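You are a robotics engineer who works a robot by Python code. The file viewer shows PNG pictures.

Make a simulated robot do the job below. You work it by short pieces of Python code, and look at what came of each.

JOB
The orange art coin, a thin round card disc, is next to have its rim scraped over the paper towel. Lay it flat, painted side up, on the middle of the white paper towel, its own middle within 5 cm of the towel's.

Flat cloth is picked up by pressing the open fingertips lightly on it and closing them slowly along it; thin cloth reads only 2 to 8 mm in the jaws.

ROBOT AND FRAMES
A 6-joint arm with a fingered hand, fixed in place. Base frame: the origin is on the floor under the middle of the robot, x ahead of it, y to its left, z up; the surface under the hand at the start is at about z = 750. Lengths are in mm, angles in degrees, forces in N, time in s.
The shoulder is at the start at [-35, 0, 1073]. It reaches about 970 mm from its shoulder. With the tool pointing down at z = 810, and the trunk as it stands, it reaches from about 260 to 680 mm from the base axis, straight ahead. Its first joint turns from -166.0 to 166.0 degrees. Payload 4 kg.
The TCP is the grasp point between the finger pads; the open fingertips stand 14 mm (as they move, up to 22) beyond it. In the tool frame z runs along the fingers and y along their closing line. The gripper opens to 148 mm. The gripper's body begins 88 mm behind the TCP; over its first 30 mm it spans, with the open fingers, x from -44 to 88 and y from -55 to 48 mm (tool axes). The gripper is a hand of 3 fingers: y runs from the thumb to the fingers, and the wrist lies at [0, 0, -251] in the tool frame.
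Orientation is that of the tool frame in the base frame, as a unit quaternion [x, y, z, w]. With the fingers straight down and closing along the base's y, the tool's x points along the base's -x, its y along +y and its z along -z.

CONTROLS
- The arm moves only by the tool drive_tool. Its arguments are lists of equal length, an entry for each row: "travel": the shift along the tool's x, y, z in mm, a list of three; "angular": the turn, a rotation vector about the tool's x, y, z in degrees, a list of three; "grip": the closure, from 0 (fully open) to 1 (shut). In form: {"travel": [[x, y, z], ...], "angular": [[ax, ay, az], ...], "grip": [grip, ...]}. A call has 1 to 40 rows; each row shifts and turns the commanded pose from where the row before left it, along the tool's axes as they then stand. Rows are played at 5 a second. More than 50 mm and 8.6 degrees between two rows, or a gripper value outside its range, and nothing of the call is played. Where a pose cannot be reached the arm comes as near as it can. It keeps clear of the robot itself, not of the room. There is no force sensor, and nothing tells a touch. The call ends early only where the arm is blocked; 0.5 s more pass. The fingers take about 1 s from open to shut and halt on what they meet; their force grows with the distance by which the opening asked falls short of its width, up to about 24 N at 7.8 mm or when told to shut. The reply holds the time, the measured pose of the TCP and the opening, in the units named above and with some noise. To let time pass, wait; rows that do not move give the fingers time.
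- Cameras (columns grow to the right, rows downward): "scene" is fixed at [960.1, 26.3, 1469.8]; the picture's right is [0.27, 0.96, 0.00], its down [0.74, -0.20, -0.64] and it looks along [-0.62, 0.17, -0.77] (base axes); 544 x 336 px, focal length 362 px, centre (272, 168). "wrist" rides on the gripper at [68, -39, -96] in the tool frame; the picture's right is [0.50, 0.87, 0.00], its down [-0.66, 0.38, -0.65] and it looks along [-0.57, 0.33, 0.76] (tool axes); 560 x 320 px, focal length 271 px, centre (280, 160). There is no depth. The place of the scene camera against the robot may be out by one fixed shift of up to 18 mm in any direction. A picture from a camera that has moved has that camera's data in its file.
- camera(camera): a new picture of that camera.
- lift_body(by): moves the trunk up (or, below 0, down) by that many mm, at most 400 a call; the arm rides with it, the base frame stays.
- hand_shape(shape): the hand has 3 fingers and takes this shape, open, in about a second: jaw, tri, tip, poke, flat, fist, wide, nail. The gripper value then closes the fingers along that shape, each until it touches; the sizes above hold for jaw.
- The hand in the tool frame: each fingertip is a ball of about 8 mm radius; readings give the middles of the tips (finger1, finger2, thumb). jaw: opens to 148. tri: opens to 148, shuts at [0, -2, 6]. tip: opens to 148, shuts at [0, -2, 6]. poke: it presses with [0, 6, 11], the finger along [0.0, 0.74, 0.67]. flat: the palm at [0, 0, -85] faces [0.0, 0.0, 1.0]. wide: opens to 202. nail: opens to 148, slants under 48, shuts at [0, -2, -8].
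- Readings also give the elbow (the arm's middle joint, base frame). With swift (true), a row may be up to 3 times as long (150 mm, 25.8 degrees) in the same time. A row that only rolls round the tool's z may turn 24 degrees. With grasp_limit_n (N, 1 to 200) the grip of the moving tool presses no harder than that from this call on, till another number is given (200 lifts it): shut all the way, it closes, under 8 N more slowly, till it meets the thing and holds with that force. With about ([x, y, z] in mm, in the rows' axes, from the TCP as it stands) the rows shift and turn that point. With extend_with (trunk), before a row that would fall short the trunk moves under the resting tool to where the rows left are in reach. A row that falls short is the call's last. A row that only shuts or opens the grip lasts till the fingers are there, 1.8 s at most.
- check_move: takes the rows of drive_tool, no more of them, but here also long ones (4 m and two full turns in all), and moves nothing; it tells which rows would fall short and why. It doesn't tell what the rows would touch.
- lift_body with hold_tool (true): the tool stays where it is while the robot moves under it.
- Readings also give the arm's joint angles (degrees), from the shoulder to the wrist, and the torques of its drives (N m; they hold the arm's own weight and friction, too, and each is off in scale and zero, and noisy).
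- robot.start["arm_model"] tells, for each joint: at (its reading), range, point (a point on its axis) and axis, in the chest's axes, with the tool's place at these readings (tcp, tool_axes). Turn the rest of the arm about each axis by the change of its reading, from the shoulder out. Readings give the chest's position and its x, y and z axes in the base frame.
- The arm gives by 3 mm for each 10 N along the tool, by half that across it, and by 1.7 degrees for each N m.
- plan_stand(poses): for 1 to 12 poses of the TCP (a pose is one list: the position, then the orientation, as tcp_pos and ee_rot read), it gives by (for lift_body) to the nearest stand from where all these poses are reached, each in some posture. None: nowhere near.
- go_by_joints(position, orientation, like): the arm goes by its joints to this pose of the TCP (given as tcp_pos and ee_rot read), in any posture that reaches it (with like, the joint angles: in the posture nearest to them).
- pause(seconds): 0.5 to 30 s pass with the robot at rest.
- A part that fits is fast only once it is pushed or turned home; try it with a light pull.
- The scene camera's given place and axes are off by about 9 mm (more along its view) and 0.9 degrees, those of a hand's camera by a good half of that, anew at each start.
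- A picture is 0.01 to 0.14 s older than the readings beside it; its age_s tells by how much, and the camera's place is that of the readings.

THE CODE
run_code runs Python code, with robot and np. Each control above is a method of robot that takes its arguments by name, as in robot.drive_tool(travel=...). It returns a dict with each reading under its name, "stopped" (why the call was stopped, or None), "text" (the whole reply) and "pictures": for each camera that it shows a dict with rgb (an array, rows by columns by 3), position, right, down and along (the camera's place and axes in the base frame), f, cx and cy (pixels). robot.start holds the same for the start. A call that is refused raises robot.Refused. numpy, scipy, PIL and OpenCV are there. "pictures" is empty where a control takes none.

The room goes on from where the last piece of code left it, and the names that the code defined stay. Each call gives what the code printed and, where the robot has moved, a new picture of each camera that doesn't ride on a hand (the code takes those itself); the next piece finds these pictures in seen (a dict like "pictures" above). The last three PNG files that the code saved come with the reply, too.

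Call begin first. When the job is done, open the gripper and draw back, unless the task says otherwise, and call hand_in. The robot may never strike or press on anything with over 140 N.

Request:
begin()

```text
The code runs in /workdir/runs/start0.
time: 0.0
tcp_pos: [432.9, 101.9, 1009.8]
ee_rot: [0.0, 1.0, 0.0, 0.0]
opening: 147.8
shape: jaw
fingertips: [[71.6, 41.1, 5.6], [-71.0, 40.6, 6.0], [-0.1, -82.1, 5.6]]
joint angles: [-13.3, 10.8, 0.0, 101.8, -2.6, 58.0, -75.5]
joint torques: [-0.27, -20.97, 0.7, -7.4, 0.04, 0.05, -0.04]
elbow: [127.3, 23.1, 1409.8]
trunk travel left (down, up): [-225.0, 92.0]
chest position: [-63.6, -0.0, 1078.3]
chest axes: [[0.9857, 0.0004, -0.1686], [-0.0004, 1.0, 0.0], [0.1686, 0.0001, 0.9857]]
at 0 s; pictures: scene
```

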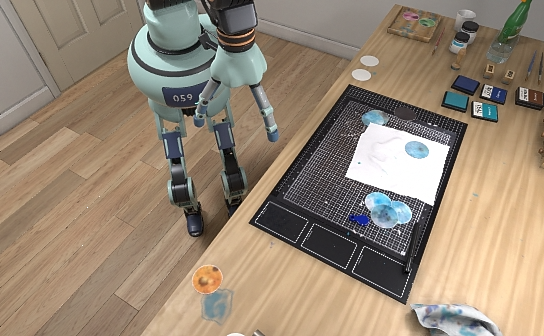

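```python
from PIL import Image
import numpy as np
print(robot.start.keys())
for k,v in robot.start.items():
    if k not in('pictures',): print(k, v)
p=robot.start['pictures']['scene']
print({k:v for k,v in p.items() if k!='rgb'})
Image.fromarray(p['rgb']).resize((1632,1008),Image.LANCZOS).save('scene0.png')
w=robot.camera(camera='wrist')
print(w['text'])
pw=w['pictures']['wrist']
print({k:v for k,v in pw.items() if k!='rgb'})
Image.fromarray(pw['rgb']).resize((1120,640),Image.LANCZOS).save('wrist0.png')
```

```text
dict_keys(['stopped', 'text', 'time', 'tcp_pos', 'ee_rot', 'opening', 'shape', 'fingertips', 'joint angles', 'joint torques', 'elbow', 'trunk travel left (down, up)', 'chest position', 'chest axes', 'pictures', 'arm_model'])
stopped None
text time: 0.0
tcp_pos: [432.9, 101.9, 1009.8]
ee_rot: [0.0, 1.0, 0.0, 0.0]
opening: 147.8
shape: jaw
fingertips: [[71.6, 41.1, 5.6], [-71.0, 40.6, 6.0], [-0.1, -82.1, 5.6]]
joint angles: [-13.3, 10.8, 0.0, 101.8, -2.6, 58.0, -75.5]
joint torques: [-0.27, -20.97, 0.7, -7.4, 0.04, 0.05, -0.04]
elbow: [127.3, 23.1, 1409.8]
trunk travel left (down, up): [-225.0, 92.0]
chest position: [-63.6, -0.0, 1078.3]
chest axes: [[0.9857, 0.0004, -0.1686], [-0.0004, 1.0, 0.0], [0.1686, 0.0001, 0.9857]]
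time 0.0
tcp_pos [432.9, 101.9, 1009.8]
ee_rot [0.0, 1.0, 0.0, 0.0]
opening 147.8
shape jaw
fingertips [[71.6, 41.1, 5.6], [-71.0, 40.6, 6.0], [-0.1, -82.1, 5.6]]
joint angles [-13.3, 10.8, 0.0, 101.8, -2.6, 58.0, -75.5]
joint torques [-0.27, -20.97, 0.7, -7.4, 0.04, 0.05, -0.04]
elbow [127.3, 23.1, 1409.8]
trunk travel left (down, up) [-225.0, 92.0]
chest position [-63.6, -0.0, 1078.3]
chest axes [[0.9857, 0.0004, -0.1686], [-0.0004, 1.0, 0.0], [0.1686, 0.0001, 0.9857]]
arm_model {'at': [-13.33, 10.77, 0.0, 101.78, -2.62, 58.04, -75.48], 'range': [[-164.0, 164.0], [-84.0, 118.0], [0.0, 0.0], [2.0, 147.0], [-164.0, 164.0], [-115.0, 115.0], [-172.0, 172.0]], 'point': [[30.0, 0.0, -167.5], [30.0, 0.0, 0.0], [50.4, 4.8, 110.3], [134.4, 24.8, 360.7], [248.0, 51.7, 353.4], [459.2, 101.7, 263.3], [471.0, 101.7, 194.3]], 'axis': [[0.0, 0.0, -1.0], [-0.2306, 0.973, 0.0], [0.0, 0.0, 0.0], [-0.2306, 0.973, 0.0], [0.8987, 0.213, -0.3834], [-0.2475, 0.968, -0.0422], [0.1683, 0.0, -0.9857]], 'slides': [False, False, False, False, False, False, False], 'tcp': [501.4, 101.7, 16.2], 'tool_axes': [[-0.9857, -0.0003, -0.1683], [-0.0003, 1.0, 0.0], [0.1683, 0.0, -0.9857]]}
{'position': array([ 960.1,   26.3, 1469.8]), 'right': array([0.2665, 0.9638, 0.    ]), 'down': array([ 0.7395, -0.2045, -0.6413]), 'along': array([-0.6181,  0.1709, -0.7673]), 'f': 362.4, 'cx': 272.0, 'cy': 168.0, 'age_s': 0.034}
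taken
{'position': array([ 364.5,   62.8, 1103.9]), 'right': array([-5.008e-01,  8.656e-01, -3.000e-04]), 'down': array([0.6563, 0.3799, 0.652 ]), 'along': array([ 0.5644,  0.3263, -0.7583]), 'f': 270.9, 'cx': 280.0, 'cy': 160.0, 'age_s': 0.029}
at 0 s; pictures: scene0.png, wrist0.png
```

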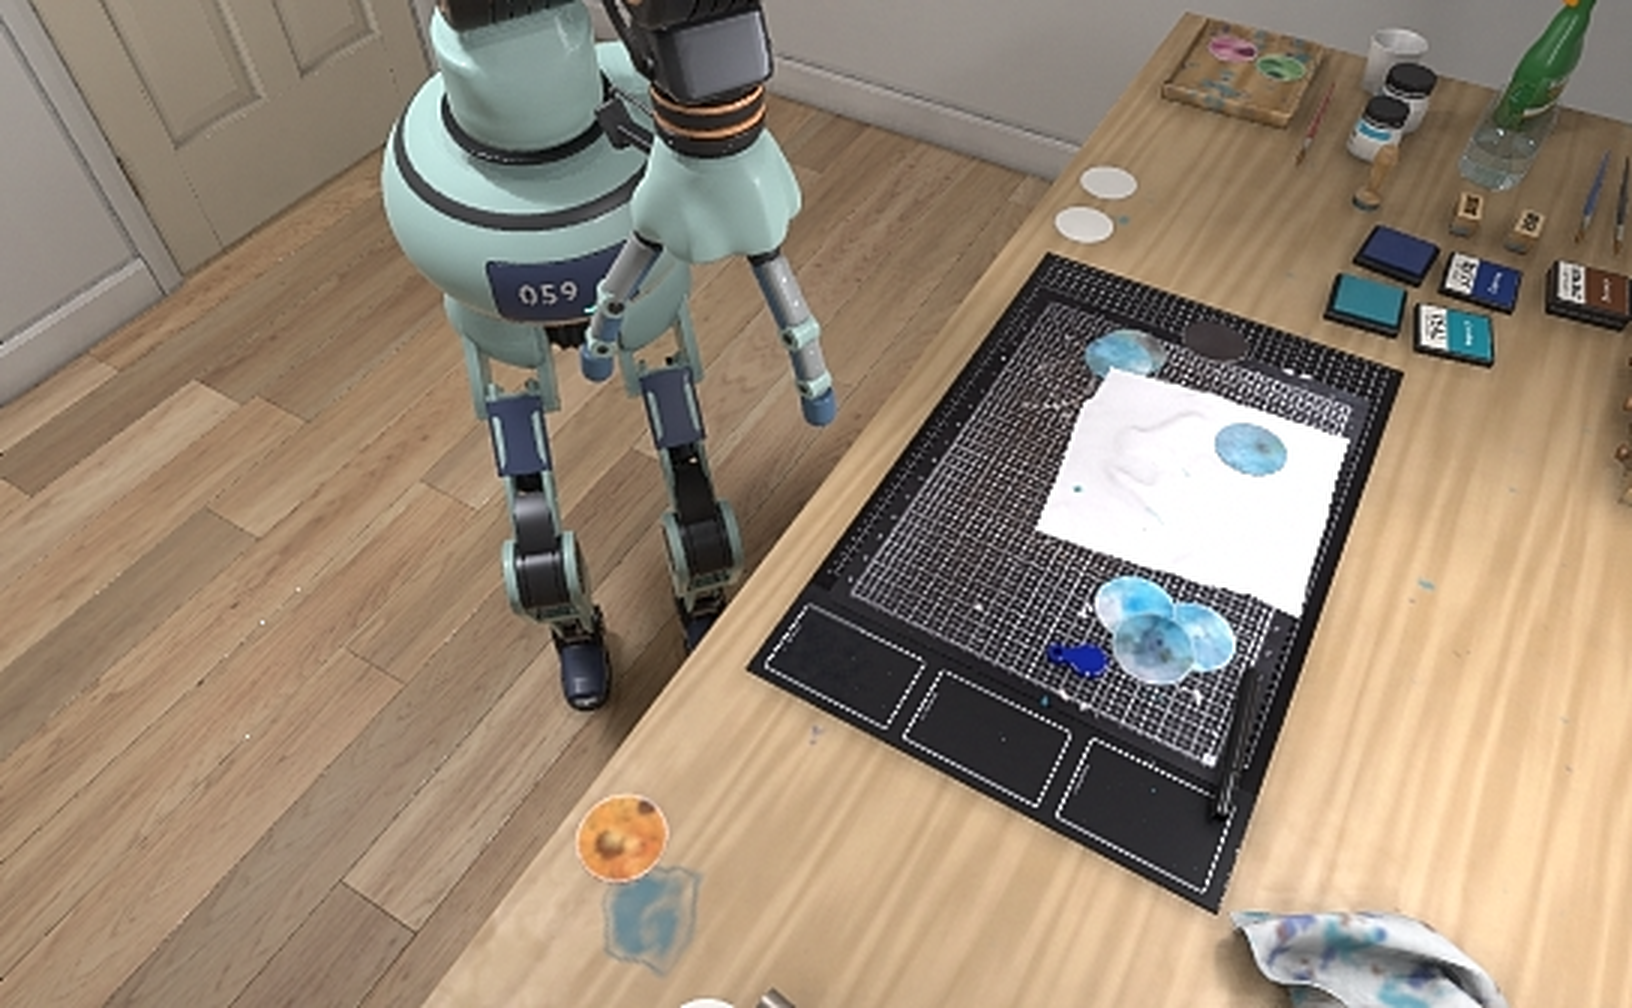

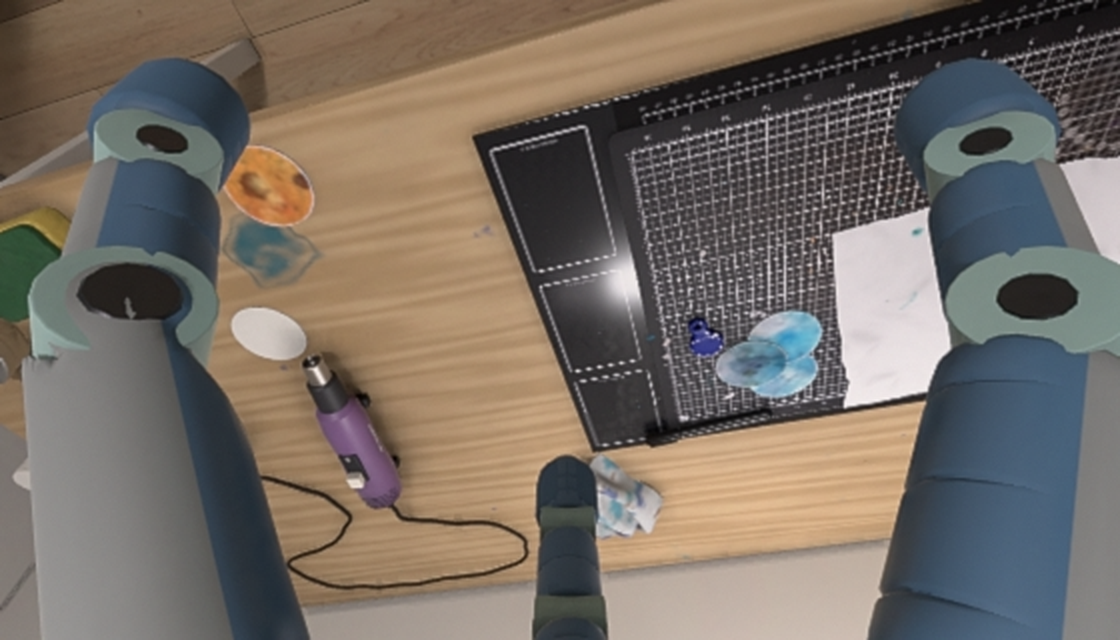

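```python
def ray(p,u,v):
    d=np.array(p['along'])+np.array(p['right'])*(u-p['cx'])/p['f']+np.array(p['down'])*(v-p['cy'])/p['f']
    return np.array(p['position']),d/np.linalg.norm(d)
def onz(p,u,v,z=750):
    o,d=ray(p,u,v); return o+d*(z-o[2])/d[2]
def proj(p,X):
    r=np.array(X)-p['position']; zz=r@p['along']
    return np.array([p['cx']+p['f']*(r@p['right'])/zz,p['cy']+p['f']*(r@p['down'])/zz])
ps=p
for n,(u,v) in dict(coin=(622,838),coinL=(576,842),coinR=(668,833),e1=(425,1005),e2=(750,575),e3=(1187,14),t1=(1112,369),t2=(1348,437),t3=(1301,615),t4=(1037,529),blue=(1250,449),m1=(747,668),m2=(1217,911),m3=(1403,372),m4=(1049,253)).items():
    print(n,onz(ps,u/3,v/3).round(1))
for n,(u,v) in dict(coin=(269,185),e1=(260,113),e2=(660,3),m1=(473,134),m2=(594,450),t4=(833,234),t3=(845,407),white=(268,333)).items():
    print(n,onz(pw,u/2,v/2).round(1))
Image.fromarray(ps['rgb'][240:336,150:280]).resize((1300,960),Image.BICUBIC).save('c.png')
```

```text
coin [632.8 -21.4 750. ]
coinL [627.2 -52.2 750. ]
coinR [637.7   9.7 750. ]
e1 [ 707.4 -156.5  750. ]
e2 [438.8 114.4 750. ]
e3 [-334.9  917.2  750. ]
t1 [293.  506.4 750. ]
t2 [432.7 674.2 750. ]
t3 [593.9 527.6 750. ]
t4 [456.7 359.6 750. ]
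blue [422.2 580.7 750. ]
m1 [524.  92. 750.]
m2 [786.5 347.7 750. ]
m3 [371.3 773.9 750. ]
m4 [109.6 519.9 750. ]
coin [622.  -26.9 750. ]
e1 [572.1 -42.  750. ]
e2 [391.8 144.7 750. ]
m1 [515.7  83.3 750. ]
m2 [770.5 340.2 750. ]
t4 [449.9 351.1 750. ]
t3 [584.5 518.9 750. ]
white [7.697e+02 3.000e-01 7.500e+02]
at 0 s; pictures: c.png
```

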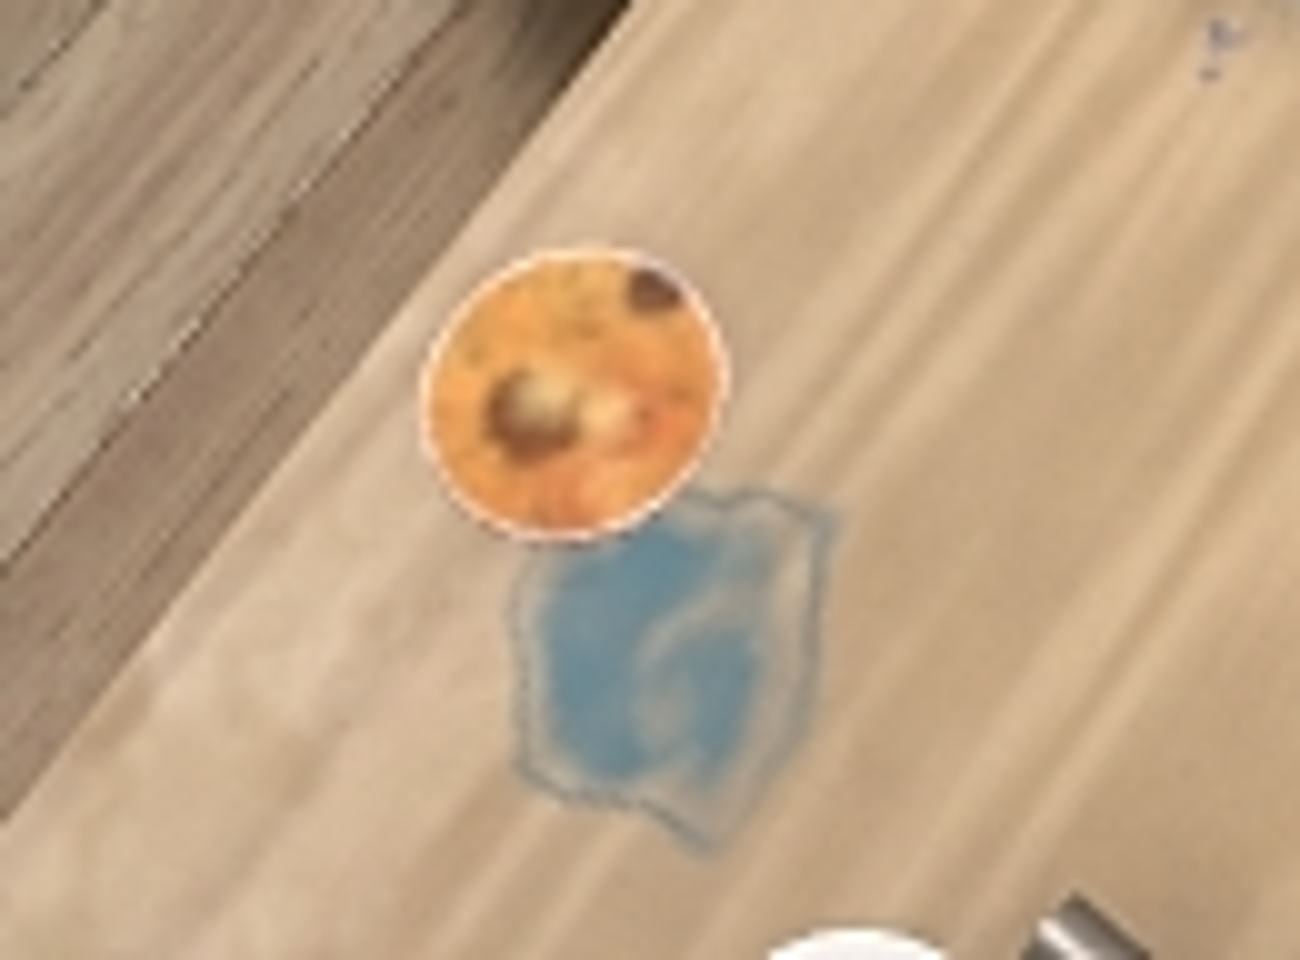

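```python
from scipy.spatial.transform import Rotation as Rot
np.set_printoptions(suppress=True,precision=2,linewidth=150)
def grip(g,n=1,**k):
    return robot.drive_tool(travel=[[0,0,0]]*n,angular=[[0,0,0]]*n,grip=[g]*n,**k)
paths={}
for sh in ['jaw','nail','tip']:
    r=robot.hand_shape(shape=sh)
    print(sh,r['opening'],r['fingertips'])
    paths[sh]=[]
    for g in [0.3,0.5,0.6,0.7,0.8,0.9,1.0]:
        r=grip(g,2)
        print(g,r['opening'],r['fingertips'])
        paths[sh].append((g,r['opening'],r['fingertips']))
    w=robot.camera(camera='wrist')['pictures']['wrist']
    Image.fromarray(w['rgb']).resize((1120,640),Image.LANCZOS).save(f'w_{sh}.png')
print(r['text'])
```

```text
jaw 147.8 [[71.6, 41.1, 5.6], [-71.0, 40.6, 6.0], [-0.1, -82.1, 5.6]]
0.3 100.0 [[51.7, 30.6, 6.9], [-52.0, 30.5, 5.8], [0.6, -60.0, 6.3]]
0.5 73.4 [[37.3, 21.9, 5.5], [-37.9, 22.5, 6.3], [-0.2, -43.8, 5.0]]
0.6 58.5 [[32.3, 18.6, 6.4], [-32.7, 18.2, 5.5], [-0.3, -37.9, 5.7]]
0.7 43.7 [[26.0, 14.8, 5.8], [-26.5, 14.9, 6.4], [-0.2, -29.9, 5.5]]
0.8 28.5 [[18.9, 11.0, 5.7], [-19.1, 11.4, 5.7], [-0.2, -21.8, 6.3]]
0.9 13.3 [[11.2, 6.2, 4.2], [-10.4, 7.3, 5.0], [-0.3, -14.0, 6.4]]
1.0 0.0 [[4.8, 3.0, 6.4], [-4.7, 3.1, 5.6], [-0.1, -5.0, 5.2]]
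nail 137.2 [[63.4, 36.1, 9.1], [-63.1, 36.3, 8.7], [-0.6, -75.7, 7.6]]
0.3 103.6 [[51.8, 30.1, 6.0], [-51.9, 30.1, 6.1], [-0.2, -60.8, 5.6]]
0.5 72.4 [[39.2, 22.2, 6.0], [-38.7, 22.5, 5.8], [0.6, -45.4, 5.2]]
0.6 56.6 [[29.1, 17.5, -1.6], [-29.3, 17.1, -2.4], [0.5, -36.0, -0.7]]
0.7 47.4 [[27.6, 14.9, -7.5], [-27.3, 15.0, -8.8], [-0.7, -29.5, -7.1]]
0.8 29.0 [[19.0, 10.2, -8.6], [-18.7, 11.2, -8.1], [0.2, -23.4, -9.8]]
0.9 13.5 [[10.9, 6.2, -7.1], [-12.5, 7.2, -8.1], [0.0, -14.9, -7.9]]
1.0 0.0 [[4.9, 4.8, -7.4], [-6.0, 3.5, -8.1], [0.1, -5.0, -9.6]]
tip 144.8 [[65.4, 37.3, 7.3], [-67.4, 38.9, 7.3], [-0.2, -78.5, 8.2]]
0.3 103.3 [[51.8, 30.4, 5.5], [-50.9, 30.0, 5.9], [-0.7, -59.6, 5.1]]
0.5 72.6 [[37.8, 21.8, 6.5], [-38.1, 22.4, 5.9], [0.2, -45.3, 6.0]]
0.6 59.3 [[32.5, 18.2, 5.9], [-33.0, 19.0, 5.2], [0.1, -37.5, 6.1]]
0.7 42.6 [[25.4, 14.8, 5.9], [-26.6, 15.0, 6.7], [0.2, -29.5, 5.8]]
0.8 29.0 [[19.7, 11.3, 5.6], [-19.1, 11.4, 5.1], [-0.1, -21.9, 6.6]]
0.9 15.2 [[12.4, 7.9, 5.0], [-12.7, 6.6, 5.6], [-0.4, -15.0, 5.2]]
1.0 0.1 [[4.2, 3.0, 4.5], [-5.1, 2.7, 6.9], [-0.2, -6.2, 4.8]]
time: 32.0
tcp_pos: [432.9, 101.7, 1009.8]
ee_rot: [0.0, 1.0, 0.0, 0.0]
opening: 0.1
shape: tip
fingertips: [[4.2, 3.0, 4.5], [-5.1, 2.7, 6.9], [-0.2, -6.2, 4.8]]
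joint angles: [-13.3, 10.8, 0.0, 101.8, -2.6, 58.0, -75.5]
joint torques: [-0.15, -20.9, 0.75, -7.34, 0.04, 0.01, -0.04]
elbow: [127.3, 23.1, 1409.8]
joints allow a turn about the tool's z of: [240.0, -90.0]
trunk travel left (down, up): [-225.0, 92.0]
chest position: [-63.6, -0.0, 1078.3]
chest axes: [[0.9857, 0.0, -0.1686], [0.0, 1.0, 0.0], [0.1686, 0.0, 0.9857]]
at 32 s; pictures: scene, w_jaw.png, w_nail.png, w_tip.png
```

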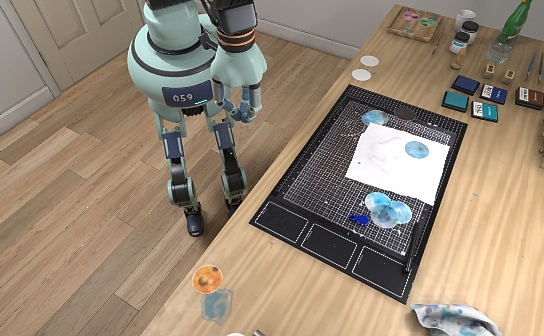

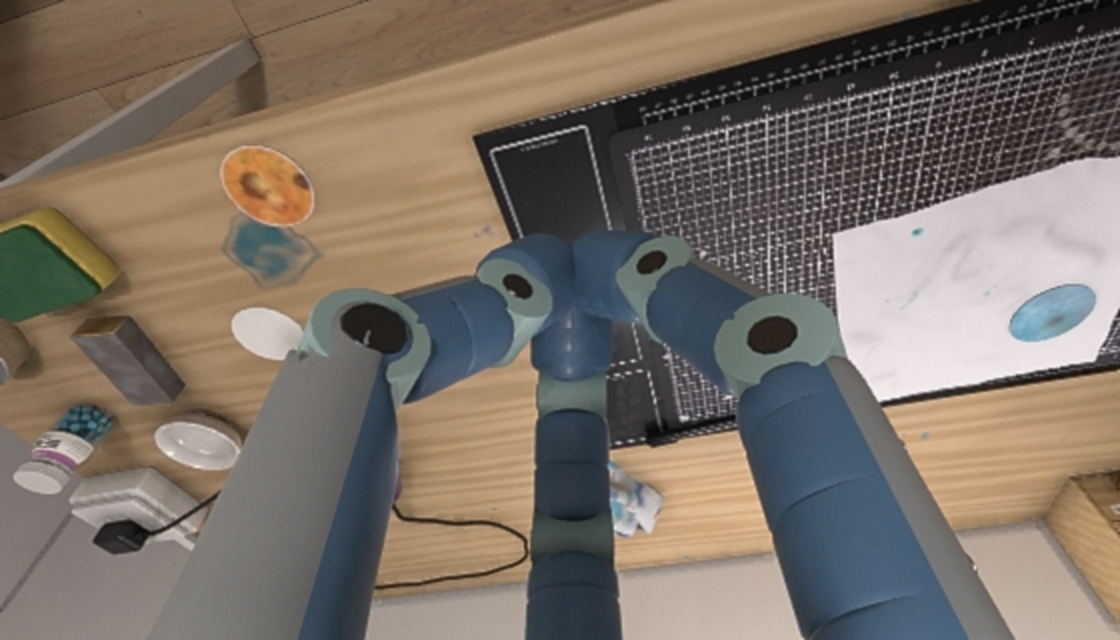

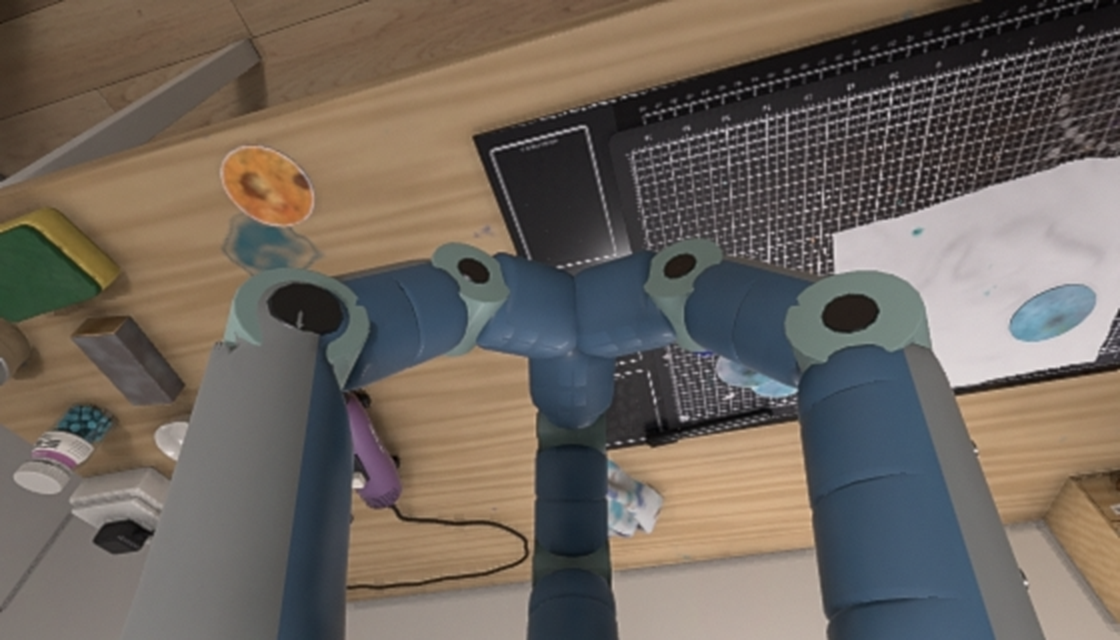

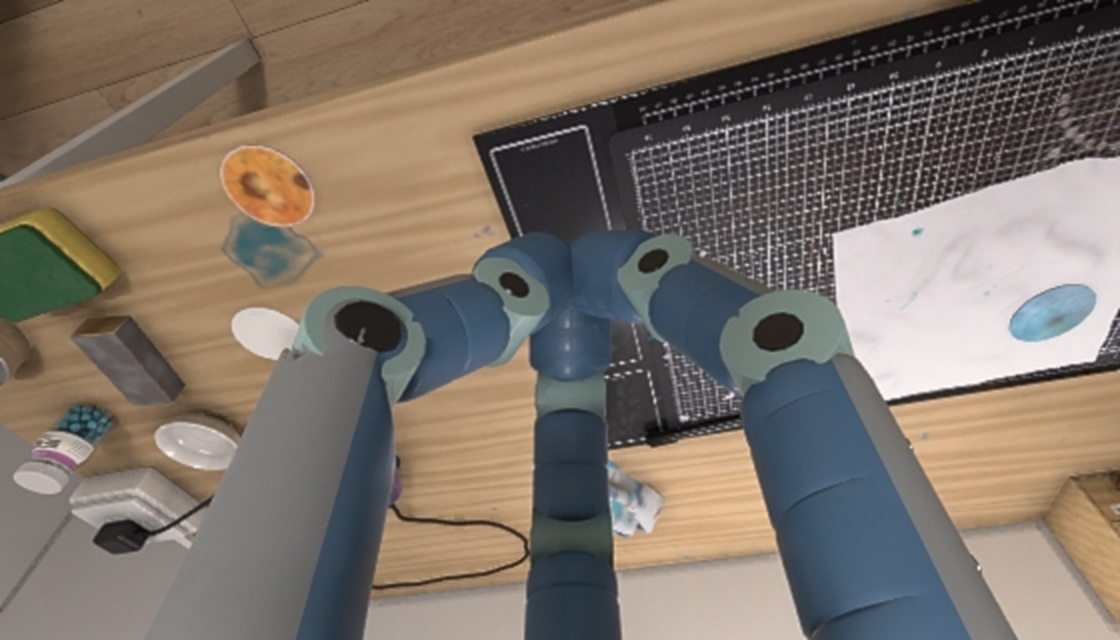

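```python
import pickle
last=r
def pose_of(r): return np.array(r['tcp_pos'],float), Rot.from_quat(r['ee_rot'])
CMD=[np.array([432.9,101.8,1009.8]),Rot.from_quat([0,1,0,0])]
G=[1.0]
def rows_to(P,R,step=25,astep=6,P0=None,R0=None,n=None):
    P0=CMD[0] if P0 is None else P0; R0=CMD[1] if R0 is None else R0
    P=np.array(P,float)
    rv=(R0.inv()*R).as_rotvec()
    if n is None: n=max(1,int(np.ceil(np.linalg.norm(P-P0)/step)),int(np.ceil(np.degrees(np.linalg.norm(rv))/astep)))
    T=[];A=[]
    for i in range(n):
        Ri=R0*Rot.from_rotvec(rv*i/n)
        T.append(Ri.inv().apply((P-P0)/n).tolist());A.append(np.degrees(rv/n).tolist())
    return T,A
def move(P,R=None,g=None,step=25,astep=6,n=None,quiet=False,**k):
    global last
    R=CMD[1] if R is None else R
    if g is not None: G[0]=g
    T,A=rows_to(P,R,step,astep,n=n)
    for i in range(0,len(T),40):
        last=robot.drive_tool(travel=T[i:i+40],angular=A[i:i+40],grip=[G[0]]*len(T[i:i+40]),**k)
        if last['stopped']: print('STOPPED',last['stopped']);print(last['text']);break
    CMD[0]=np.array(P,float);CMD[1]=R
    p_,r_=pose_of(last)
    if not quiet: print('at',p_,'err',p_-CMD[0],'ang',np.degrees((r_*R.inv()).as_rotvec()),'open',last['opening'],'q',last['joint angles'])
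    return last
def check(P,R):
    T,A=rows_to(P,R,50,8)
    return robot.check_move(travel=T,angular=A,grip=[G[0]]*len(T))['text']
Rdown=Rot.from_quat([0,1,0,0])
def yawR(a): return Rot.from_euler('z',a,degrees=True)*Rdown
views=[]
def snap(name=None,keep=True,scale=2):
    w=robot.camera(camera='wrist')['pictures']['wrist']
    w=dict(w); w['tcp']=pose_of(last)
    if keep: views.append(w)
    if name: Image.fromarray(w['rgb']).resize((560*scale,320*scale),Image.LANCZOS).save(name)
    return w
last=robot.hand_shape(shape='jaw'); G[0]=0
print(check([625,-25,860],yawR(0)))
print(check([635,-15,760],yawR(14)))
```

```text
every row is in reach
fingertips at the last pose, as now bent (base frame): [[556.0, 15.0, 852.0], [695.0, 15.0, 853.0], [625.0, -105.0, 852.0]]
every row is in reach
fingertips at the last pose, as now bent (base frame): [[557.0, 7.0, 752.0], [693.0, 42.0, 753.0], [655.0, -95.0, 753.0]]
at 33 s; pictures: scene
```

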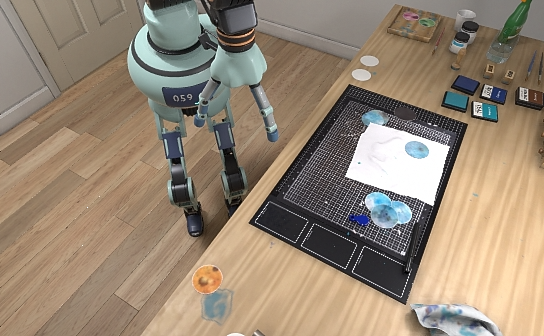

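```python
snap()
move([540,0,900],yawR(14)); snap('v1.png')
move([600,-45,830],yawR(14)); snap('v2.png')
```

```text
at [538.6  -0.1 899.6] err [-1.4 -0.1 -0.4] ang [ 0.14 -0.21 -0.11] open 147.7 q [0.2, 31.4, 0.0, 86.1, 0.3, 52.7, -104.3]
at [599.8 -46.1 828.8] err [-0.2 -1.1 -1.2] ang [ 0.13 -0.1  -0.11] open 147.7 q [4.3, 46.6, 0.0, 69.3, 1.1, 54.5, -108.8]
at 37 s; pictures: scene, v1.png, v2.png
```

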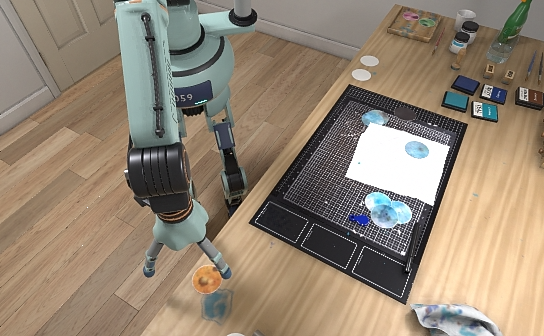

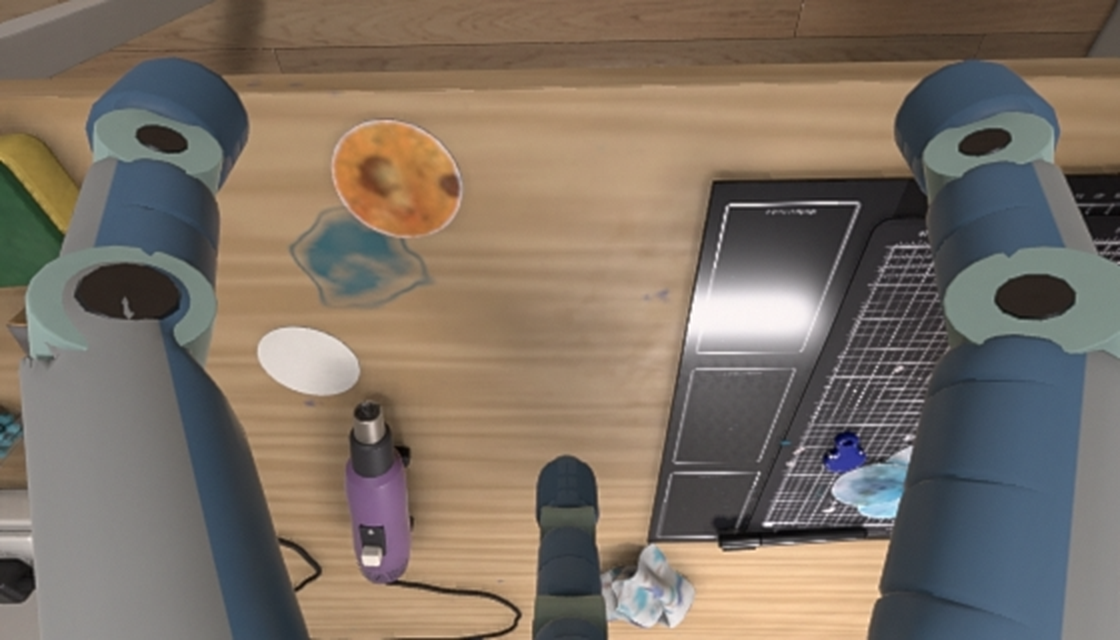

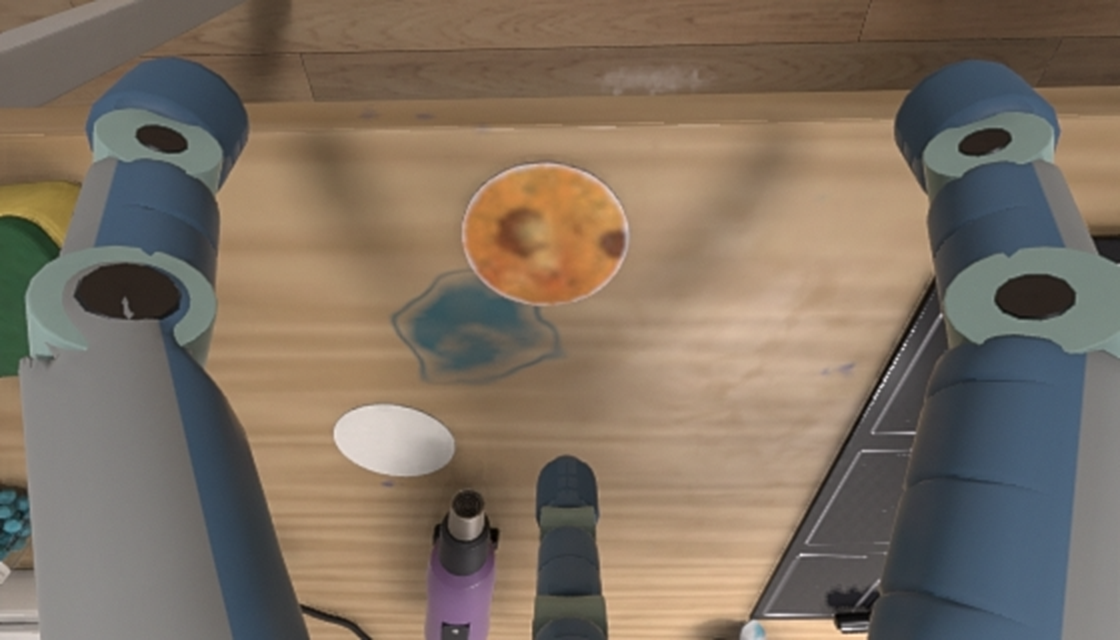

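```python
def tiltR(yaw,tilt):
    # tilt>0: fingers point toward the table's inside (0.71,0.70)
    ax=np.array([0.70,-0.714,0])
    return Rot.from_rotvec(ax*np.radians(tilt))*yawR(yaw)
print(tiltR(14,20).apply([0,0,1]))
ims=[]
for P,R in [([610,-25,820],yawR(-35)),([620,-40,820],yawR(70)),([635,-35,830],yawR(125)),([600,-40,800],yawR(14)),([570,-70,820],tiltR(14,-12)),([610,-30,820],tiltR(14,25))]:
    t=check(P,R)
    if not t.startswith('every'): print(t); continue
    move(P,R); robot.pause(seconds=0.5); last=robot.pause(seconds=0.5); ims.append(snap()['rgb'])
while len(ims)<6: ims.append(ims[0]*0)
Image.fromarray(np.vstack([np.hstack(ims[0:2]),np.hstack(ims[2:4]),np.hstack(ims[4:6])])).save('m.png')
```

```text
[ 0.24  0.24 -0.94]
at [609.1 -25.2 820.4] err [-0.9 -0.2  0.4] ang [-0.14 -0.07 -0.02] open 147.7 q [2.1, 48.7, 0.0, 66.2, 0.3, 55.2, -57.3]
at [619.6 -39.4 819.1] err [-0.4  0.6 -0.9] ang [ 0.07 -0.09  0.37] open 147.7 q [3.5, 50.7, 0.0, 62.4, 0.8, 57.3, -164.2]
would fall short: row 2, 3, 4, 5, 6, 7 (row 2: joint 6 at its end (1 is at the shoulder); short by 2.0 mm and 6.0 degrees; another posture of the arm reaches the last pose; with extend_with the robot looks for a place from which the rows are in reach)
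fingertips at the last pose, as now bent (base frame): [[642.0, -116.0, 823.0], [560.0, 0.0, 823.0], [702.0, 13.0, 823.0]]
at [599.  -39.4 800.5] err [-1.   0.6  0.5] ang [ 0.21  0.14 -0.22] open 147.7 q [3.6, 49.2, 0.0, 69.1, 0.9, 52.2, -108.0]
at [569.5 -70.2 821.2] err [-0.5 -0.2  1.2] ang [-0.06  0.11  0.09] open 147.7 q [3.0, 49.0, 0.0, 66.9, -9.3, 63.0, -102.2]
at [608.4 -28.7 818.6] err [-1.6  1.3 -1.4] ang [-0.22  0.04  0.21] open 147.7 q [10.3, 41.9, 0.0, 86.0, 40.8, 34.3, -146.7]
at 53 s; pictures: scene, m.png
```

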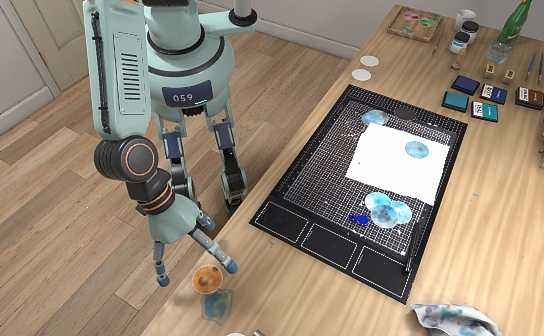

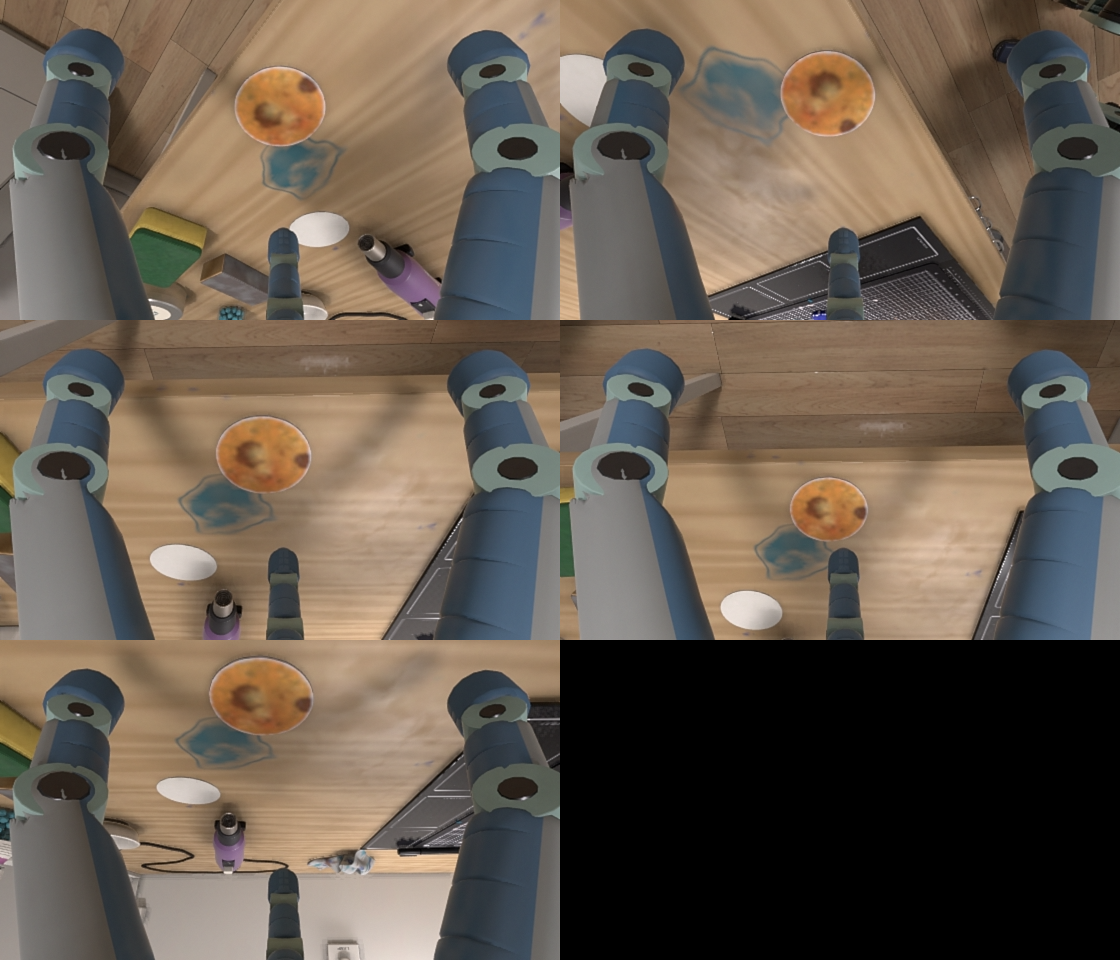

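```python
import cv2
from scipy.optimize import least_squares
from scipy import ndimage as ndi
def camcorr(w,x):
    Rc=np.array([w['right'],w['down'],w['along']]).T
    U,_,Vt=np.linalg.svd(Rc);Rc=U@Vt
    R2=Rc@Rot.from_rotvec(np.radians(x[3:6])).as_matrix()
    o=dict(w);o['position']=np.array(w['position'])+Rc@x[:3];o['right'],o['down'],o['along']=R2.T
    return o
def backp(p,uv,z):
    uv=np.atleast_2d(uv)
    d=p['along'][None]+np.outer((uv[:,0]-p['cx'])/p['f'],p['right'])+np.outer((uv[:,1]-p['cy'])/p['f'],p['down'])
    return p['position']+d*((z-p['position'][2])/d[:,2])[:,None]
def projN(p,X):
    r=np.atleast_2d(X)-p['position']; zz=r@p['along']
    return np.c_[p['cx']+p['f']*(r@p['right'])/zz,p['cy']+p['f']*(r@p['down'])/zz]
def samp(img,uv): return ndi.map_coordinates(img,[uv[:,1]-0.5,uv[:,0]-0.5],order=1,mode='nearest')
def rim(w,c,z,kind,rr=(22,42),n=72):
    im=w['rgb'].astype(float); pts=[]
    for a in np.linspace(0,2*np.pi,n,endpoint=False):
        rs=np.arange(rr[0],rr[1],0.1)
        uv=projN(w,np.c_[c[0]+rs*np.cos(a),c[1]+rs*np.sin(a),rs*0+z])
        if uv.min()<2 or uv[:,0].max()>558 or uv[:,1].max()>318: continue
        b=samp(im[...,2],uv)
        if kind=='o':
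            s=ndi.gaussian_filter1d(b,3); i=np.argmax(s)
            if i<8 or i>len(rs)-8 or s[i]-max(s[max(i-20,0)],s[min(i+20,len(rs)-1)])<8: continue
        else:
            s=-ndi.gaussian_filter1d(b,5,order=1); i=np.argmax(s)
            if i<8 or i>len(rs)-8 or b[0]<150 or b[-1]<80: continue
        pts.append(uv[i])
    return np.array(pts).reshape(-1,2)
def circfit(X,c0):
    f=least_squares(lambda q:np.hypot(X[:,0]-q[0],X[:,1]-q[1])-q[2],[c0[0],c0[1],31],loss='soft_l1',f_scale=0.4)
    return f.x,np.median(abs(f.fun))
obs=[]
for i,w in enumerate(views):
    for kind,c in (('o',[624,-24]),('w',[768,0])):
        c=np.array(c,float)
        for it in range(3):
            uv=rim(w,c,751,kind,(18,45) if it==0 else (25,38))
            if len(uv)<25: break
            q,e=circfit(backp(w,uv,751),c); c=q[:2]
        if len(uv)>=25:
            print(i,kind,len(uv),q,round(e,2)); obs.append((i,kind,uv))
```

```text
0 o 44 [624.25 -26.34  30.45] 0.22
0 w 66 [770.3    2.05  31.23] 0.24
1 o 69 [626.88 -26.95  30.78] 0.1
1 w 63 [773.44   1.16  31.2 ] 0.16
2 o 70 [627.68 -27.07  30.84] 0.1
2 w 52 [775.     1.31  31.36] 0.14
3 o 70 [630.48 -26.31  30.78] 0.1
3 w 43 [776.55   2.23  31.06] 0.14
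4 o 69 [625.66 -28.42  30.68] 0.14
5 o 69 [628.24 -26.4   30.85] 0.07
5 w 53 [774.6    1.37  31.1 ] 0.17
6 o 67 [627.4  -27.08  30.78] 0.1
6 w 56 [774.22   1.03  31.25] 0.1
7 o 67 [629.09 -25.71  31.16] 0.06
7 w 60 [776.95   2.05  31.4 ] 0.18
at 53 s; pictures: none, as the robot has not moved
```

```python
def res(x):
    out=[]
    for i,kind,uv in obs:
        w=camcorr(views[i],x[:6]); X=backp(w,uv,x[6])
        c=x[7:10] if kind=='o' else x[10:13]
        out.append((np.hypot(X[:,0]-c[0],X[:,1]-c[1])-c[2])/np.sqrt(len(uv))*(2 if kind=='o' else 1))
    out.append(x[:3]/5*0.5);out.append(x[3:6]/0.5*0.5)
    return np.concatenate(out)
f=least_squares(res,np.r_[np.zeros(6),751,627,-27,31,775,1,31])
XC=f.x[:6];print(f.x,f.cost)
J=f.jac;print(np.sqrt(np.diag(np.linalg.inv(J.T@J)))*0.6)
for i,kind,uv in obs:
    print(i,kind,circfit(backp(camcorr(views[i],XC),uv,f.x[6]),f.x[7:9] if kind=='o' else f.x[10:12])[0])
nrm=np.array([0.714,0.700,0]);nrm/=np.linalg.norm(nrm);tan=np.array([-nrm[1],nrm[0],0])
def topview(w,c,z,half=100,s=4,ex=None,ey=None):
    ex=-tan if ex is None else ex; ey=nrm if ey is None else ey
    a=(np.arange(2*half*s)+0.5)/s-half
    A,B=np.meshgrid(a,-a)
    X=np.array([c[0],c[1],z])+A.reshape(-1,1)*ex+B.reshape(-1,1)*ey
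    uv=projN(w,X).astype(np.float32)-0.5
    return cv2.remap(w['rgb'],uv[:,0].reshape(A.shape),uv[:,1].reshape(A.shape),cv2.INTER_CUBIC)
c0=f.x[7:9]
tv=[topview(camcorr(views[i],XC),c0,f.x[6]-1,half=75,s=4) for i in (2,3,4,5)]
Image.fromarray(np.vstack([np.hstack(tv[:2]),np.hstack(tv[2:])])).save('tv.png')
```

```text
[ -1.93  -2.43  -1.94  -0.77  -0.18  -0.19 752.94 628.83 -29.18  30.88 778.17  -0.11  31.87] 3.5695954980481477
[0.58 1.05 0.74 0.17 0.14 0.14 1.05 0.35 0.33 0.18 0.98 0.69 0.29]
0 o [628.52 -29.    30.86]
0 w [777.66  -0.48  31.81]
1 o [629.14 -28.91  30.91]
1 w [778.18  -0.16  31.74]
2 o [628.78 -29.69  30.88]
2 w [778.44   0.12  32.06]
3 o [629.02 -28.83  30.78]
3 w [777.16   0.01  31.69]
4 o [628.44 -29.23  30.63]
5 o [628.91 -29.23  30.88]
5 w [777.98   0.05  31.9 ]
6 o [628.95 -29.12  31.  ]
6 w [778.9    0.69  32.08]
7 o [628.91 -29.41  30.98]
7 w [779.11  -0.3   32.01]
at 53 s; pictures: tv.png
```

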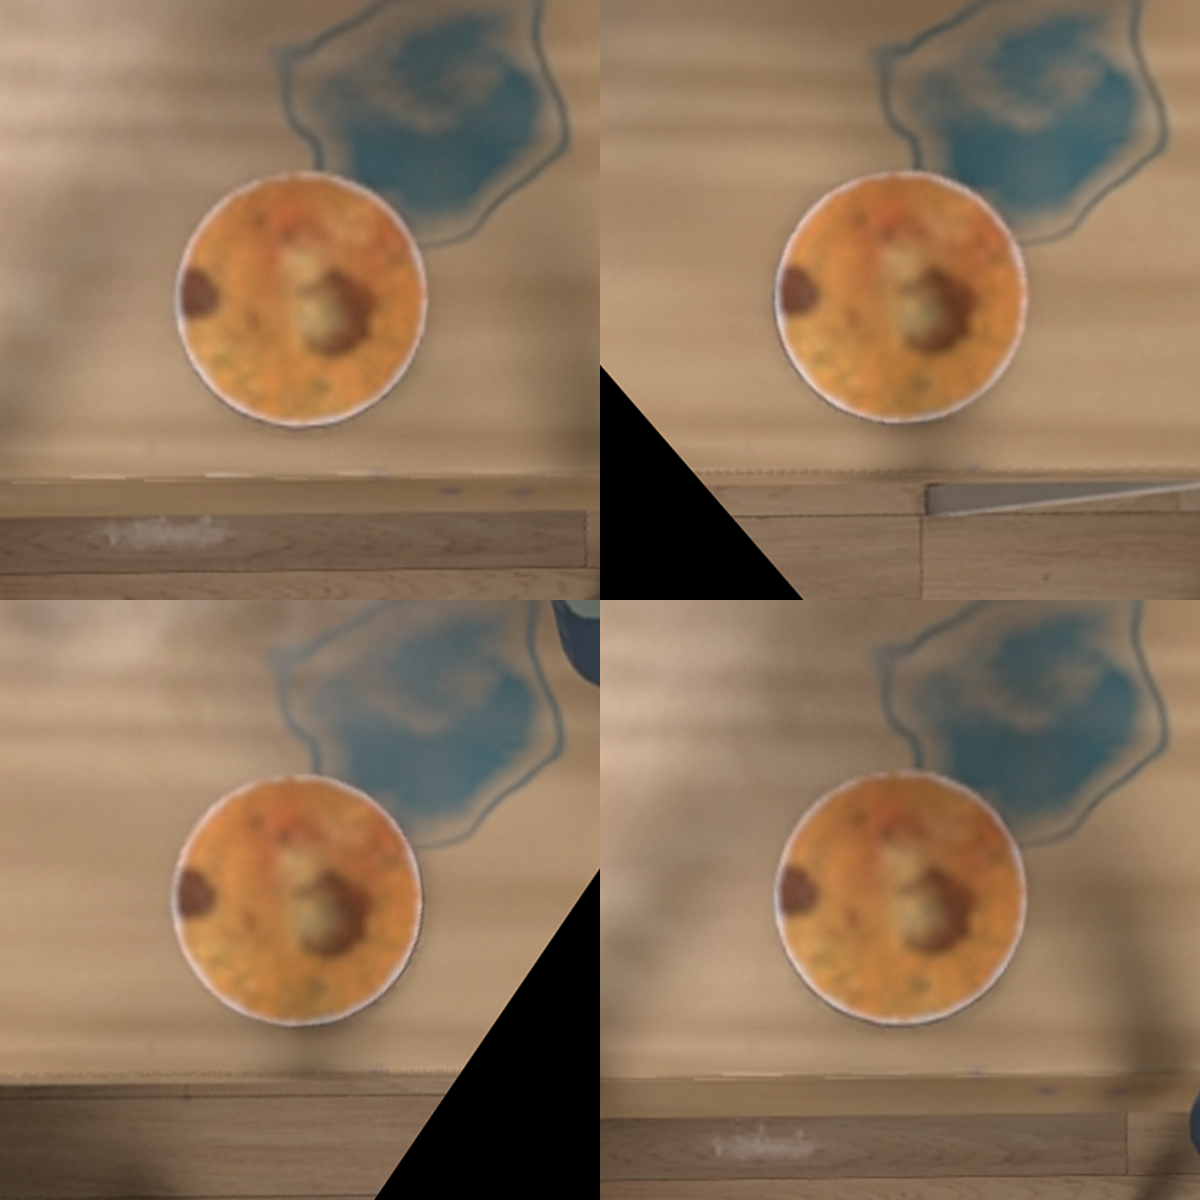

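```python
a=np.radians(45.1);nrm=np.array([np.cos(a),np.sin(a),0]);tan=np.array([-nrm[1],nrm[0],0])
C0=np.array([628.9,-29.2,0]); EDGE=C0@nrm-44.0
Z=np.array([0,0,1.])
Pp=C0+nrm*10
move(Pp+Z*820,yawR(15),g=0.92)
move(Pp+Z*778,step=10)
last=robot.pause(seconds=0.5);print(last['text'])
w=snap('v1.png')
```

```text
at [635.7 -23.2 819. ] err [-0.26 -1.08 -1.  ] ang [ 0.    0.   -0.05] open 81.5 q [1.9, 53.5, 0.0, 56.4, 0.3, 60.5, -107.0]
at [635.6 -21.3 776.8] err [-0.36  0.82 -1.2 ] ang [ 0.11  0.01 -0.05] open 13.7 q [1.9, 57.4, 0.0, 55.7, 0.4, 57.3, -107.1]
time: 56.4
tcp_pos: [635.6, -21.2, 777.0]
ee_rot: [-0.13, 0.991, 0.0, 0.0]
opening: 11.1
shape: jaw
fingertips: [[11.7, 6.9, 5.4], [-12.1, 7.8, 5.8], [0.0, -13.8, 6.1]]
joint angles: [1.9, 57.3, 0.0, 55.7, 0.4, 57.3, -107.1]
joint torques: [0.49, -34.8, 0.71, -7.18, 0.04, 0.0, -0.04]
elbow: [326.4, -11.0, 1183.7]
trunk travel left (down, up): [-225.0, 92.0]
chest position: [-63.6, -0.0, 1078.3]
chest axes: [[0.9857, 0.0, -0.1686], [0.0, 1.0, 0.0], [0.1686, 0.0, 0.9857]]
at 56 s; pictures: scene, v1.png
```

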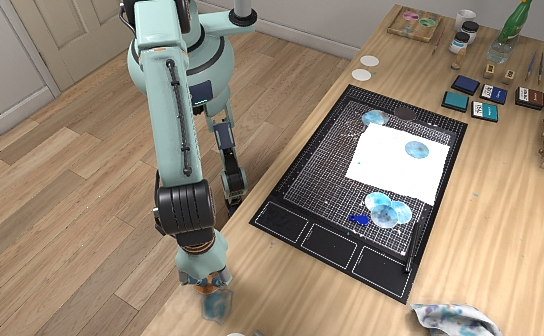

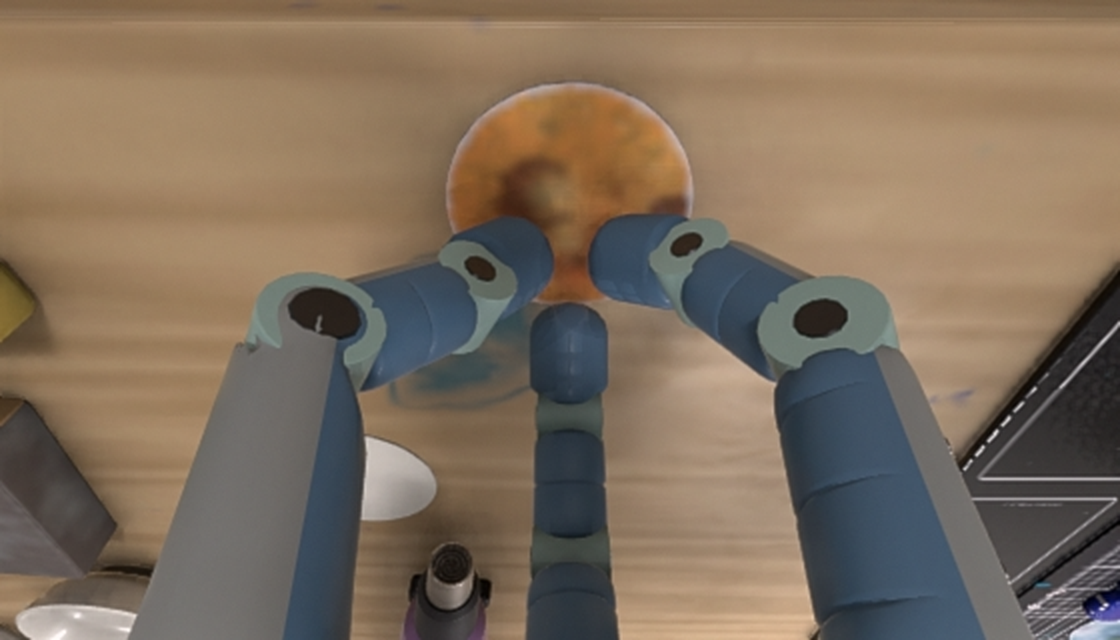

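```python
def probe_line(tag=''):
    p_,r_=pose_of(last)
    print(tag,'cmd',CMD[0],'err',p_-CMD[0],'tq',last['joint torques'],'tips',np.array(last['fingertips']).ravel())
base=None
for zc in np.arange(777,764,-1.0):
    move(Pp+Z*zc,quiet=True); last=robot.pause(seconds=0.5); probe_line()
    e=last['tcp_pos'][2]-zc
    if base is None: base=e
    if e-base>1.0: break
w=snap('v1.png',keep=False)
```

```text
cmd [635.96 -22.12 777.  ] err [-1.76 -0.78 -0.4 ] tq [0.51, -34.29, 0.73, -7.36, 0.02, -0.02, -0.05] tips [ 11.7   6.9   5.4 -12.1   7.8   5.8   0.  -13.8   6.1]
 cmd [635.96 -22.12 776.  ] err [-0.76  1.12  0.4 ] tq [0.42, -34.3, 0.75, -7.33, 0.05, -0.01, -0.05] tips [ 11.7   6.9   5.4 -12.1   7.8   5.8   0.  -13.8   6.1]
 cmd [635.96 -22.12 775.  ] err [-0.86  1.12  1.3 ] tq [0.45, -34.37, 0.53, -7.25, 0.05, -0.03, -0.04] tips [ 11.7   6.9   5.4 -12.1   7.8   5.8   0.  -13.8   6.1]
at 59 s; pictures: scene, v1.png
```

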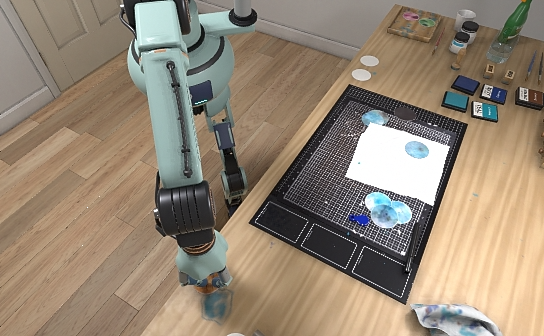

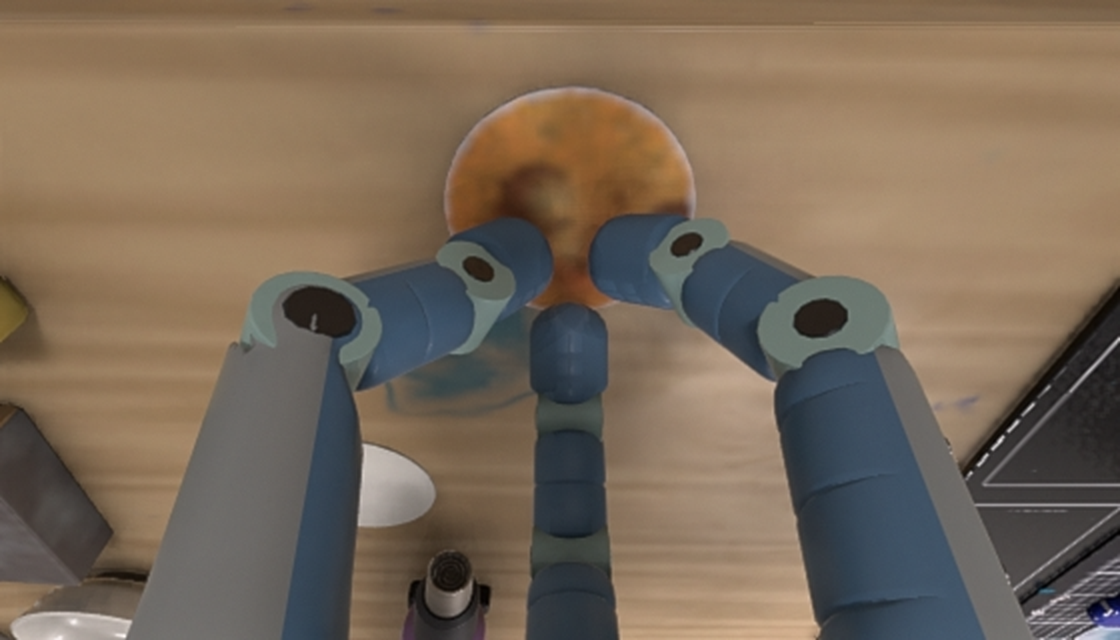

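```python
for zc in np.arange(774,762,-1.0):
    move(Pp+Z*zc,quiet=True); last=robot.pause(seconds=0.5); probe_line()
    if last['joint torques'][1]>-33.3: break
w=snap('v1.png',keep=False)
```

```text
cmd [635.96 -22.12 774.  ] err [-1.06  0.92  0.9 ] tq [0.46, -34.27, 0.66, -7.26, 0.05, -0.01, -0.04] tips [ 11.7   6.9   5.4 -12.1   7.8   5.8   0.  -13.8   6.1]
 cmd [635.96 -22.12 773.  ] err [-0.96  0.52 -0.2 ] tq [0.54, -34.29, 0.6, -7.33, 0.02, -0.02, -0.04] tips [ 11.7   6.9   5.4 -12.1   7.8   5.8   0.  -13.8   6.1]
 cmd [635.96 -22.12 772.  ] err [ 0.14  0.22 -0.8 ] tq [0.52, -34.15, 0.56, -7.32, 0.03, 0.0, -0.04] tips [ 11.7   6.9   5.4 -12.1   7.8   5.8   0.  -13.8   6.1]
 cmd [635.96 -22.12 771.  ] err [-0.46  0.82  0.2 ] tq [0.47, -34.26, 0.66, -7.28, 0.03, -0.01, -0.04] tips [ 11.7   6.9   5.4 -12.1   7.8   5.8   0.  -13.8   6.1]
 cmd [635.96 -22.12 770.  ] err [-0.76  0.52  0.  ] tq [0.53, -34.18, 0.55, -7.36, 0.05, -0.02, -0.02] tips [ 11.7   6.9   5.4 -12.1   7.8   5.8   0.  -13.8   6.1]
 cmd [635.96 -22.12 769.  ] err [-0.56  1.22  0.3 ] tq [0.52, -34.4, 0.73, -7.27, 0.05, -0.03, -0.05] tips [ 11.7   6.9   5.4 -12.1   7.8   5.8   0.  -13.8   6.1]
 cmd [635.96 -22.12 768.  ] err [-0.26  0.52  0.3 ] tq [0.62, -34.42, 0.69, -7.21, 0.06, 0.03, -0.06] tips [ 11.7   6.9   5.4 -12.1   7.8   5.8   0.  -13.8   6.1]
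 cmd [635.96 -22.12 767.  ] err [-0.76  0.32 -0.2 ] tq [0.54, -34.26, 0.75, -7.17, 0.04, 0.01, -0.04] tips [ 11.7   6.9   5.4 -12.1   7.8   5.8   0.  -13.8   6.1]
 cmd [635.96 -22.12 766.  ] err [-0.86  0.32  0.5 ] tq [0.52, -32.82, 0.67, -6.65, 0.02, -0.06, -0.04] tips [ 11.7   6.9   5.4 -12.1   7.8   5.8   0.  -13.8   6.1]
at 68 s; pictures: scene, v1.png
```

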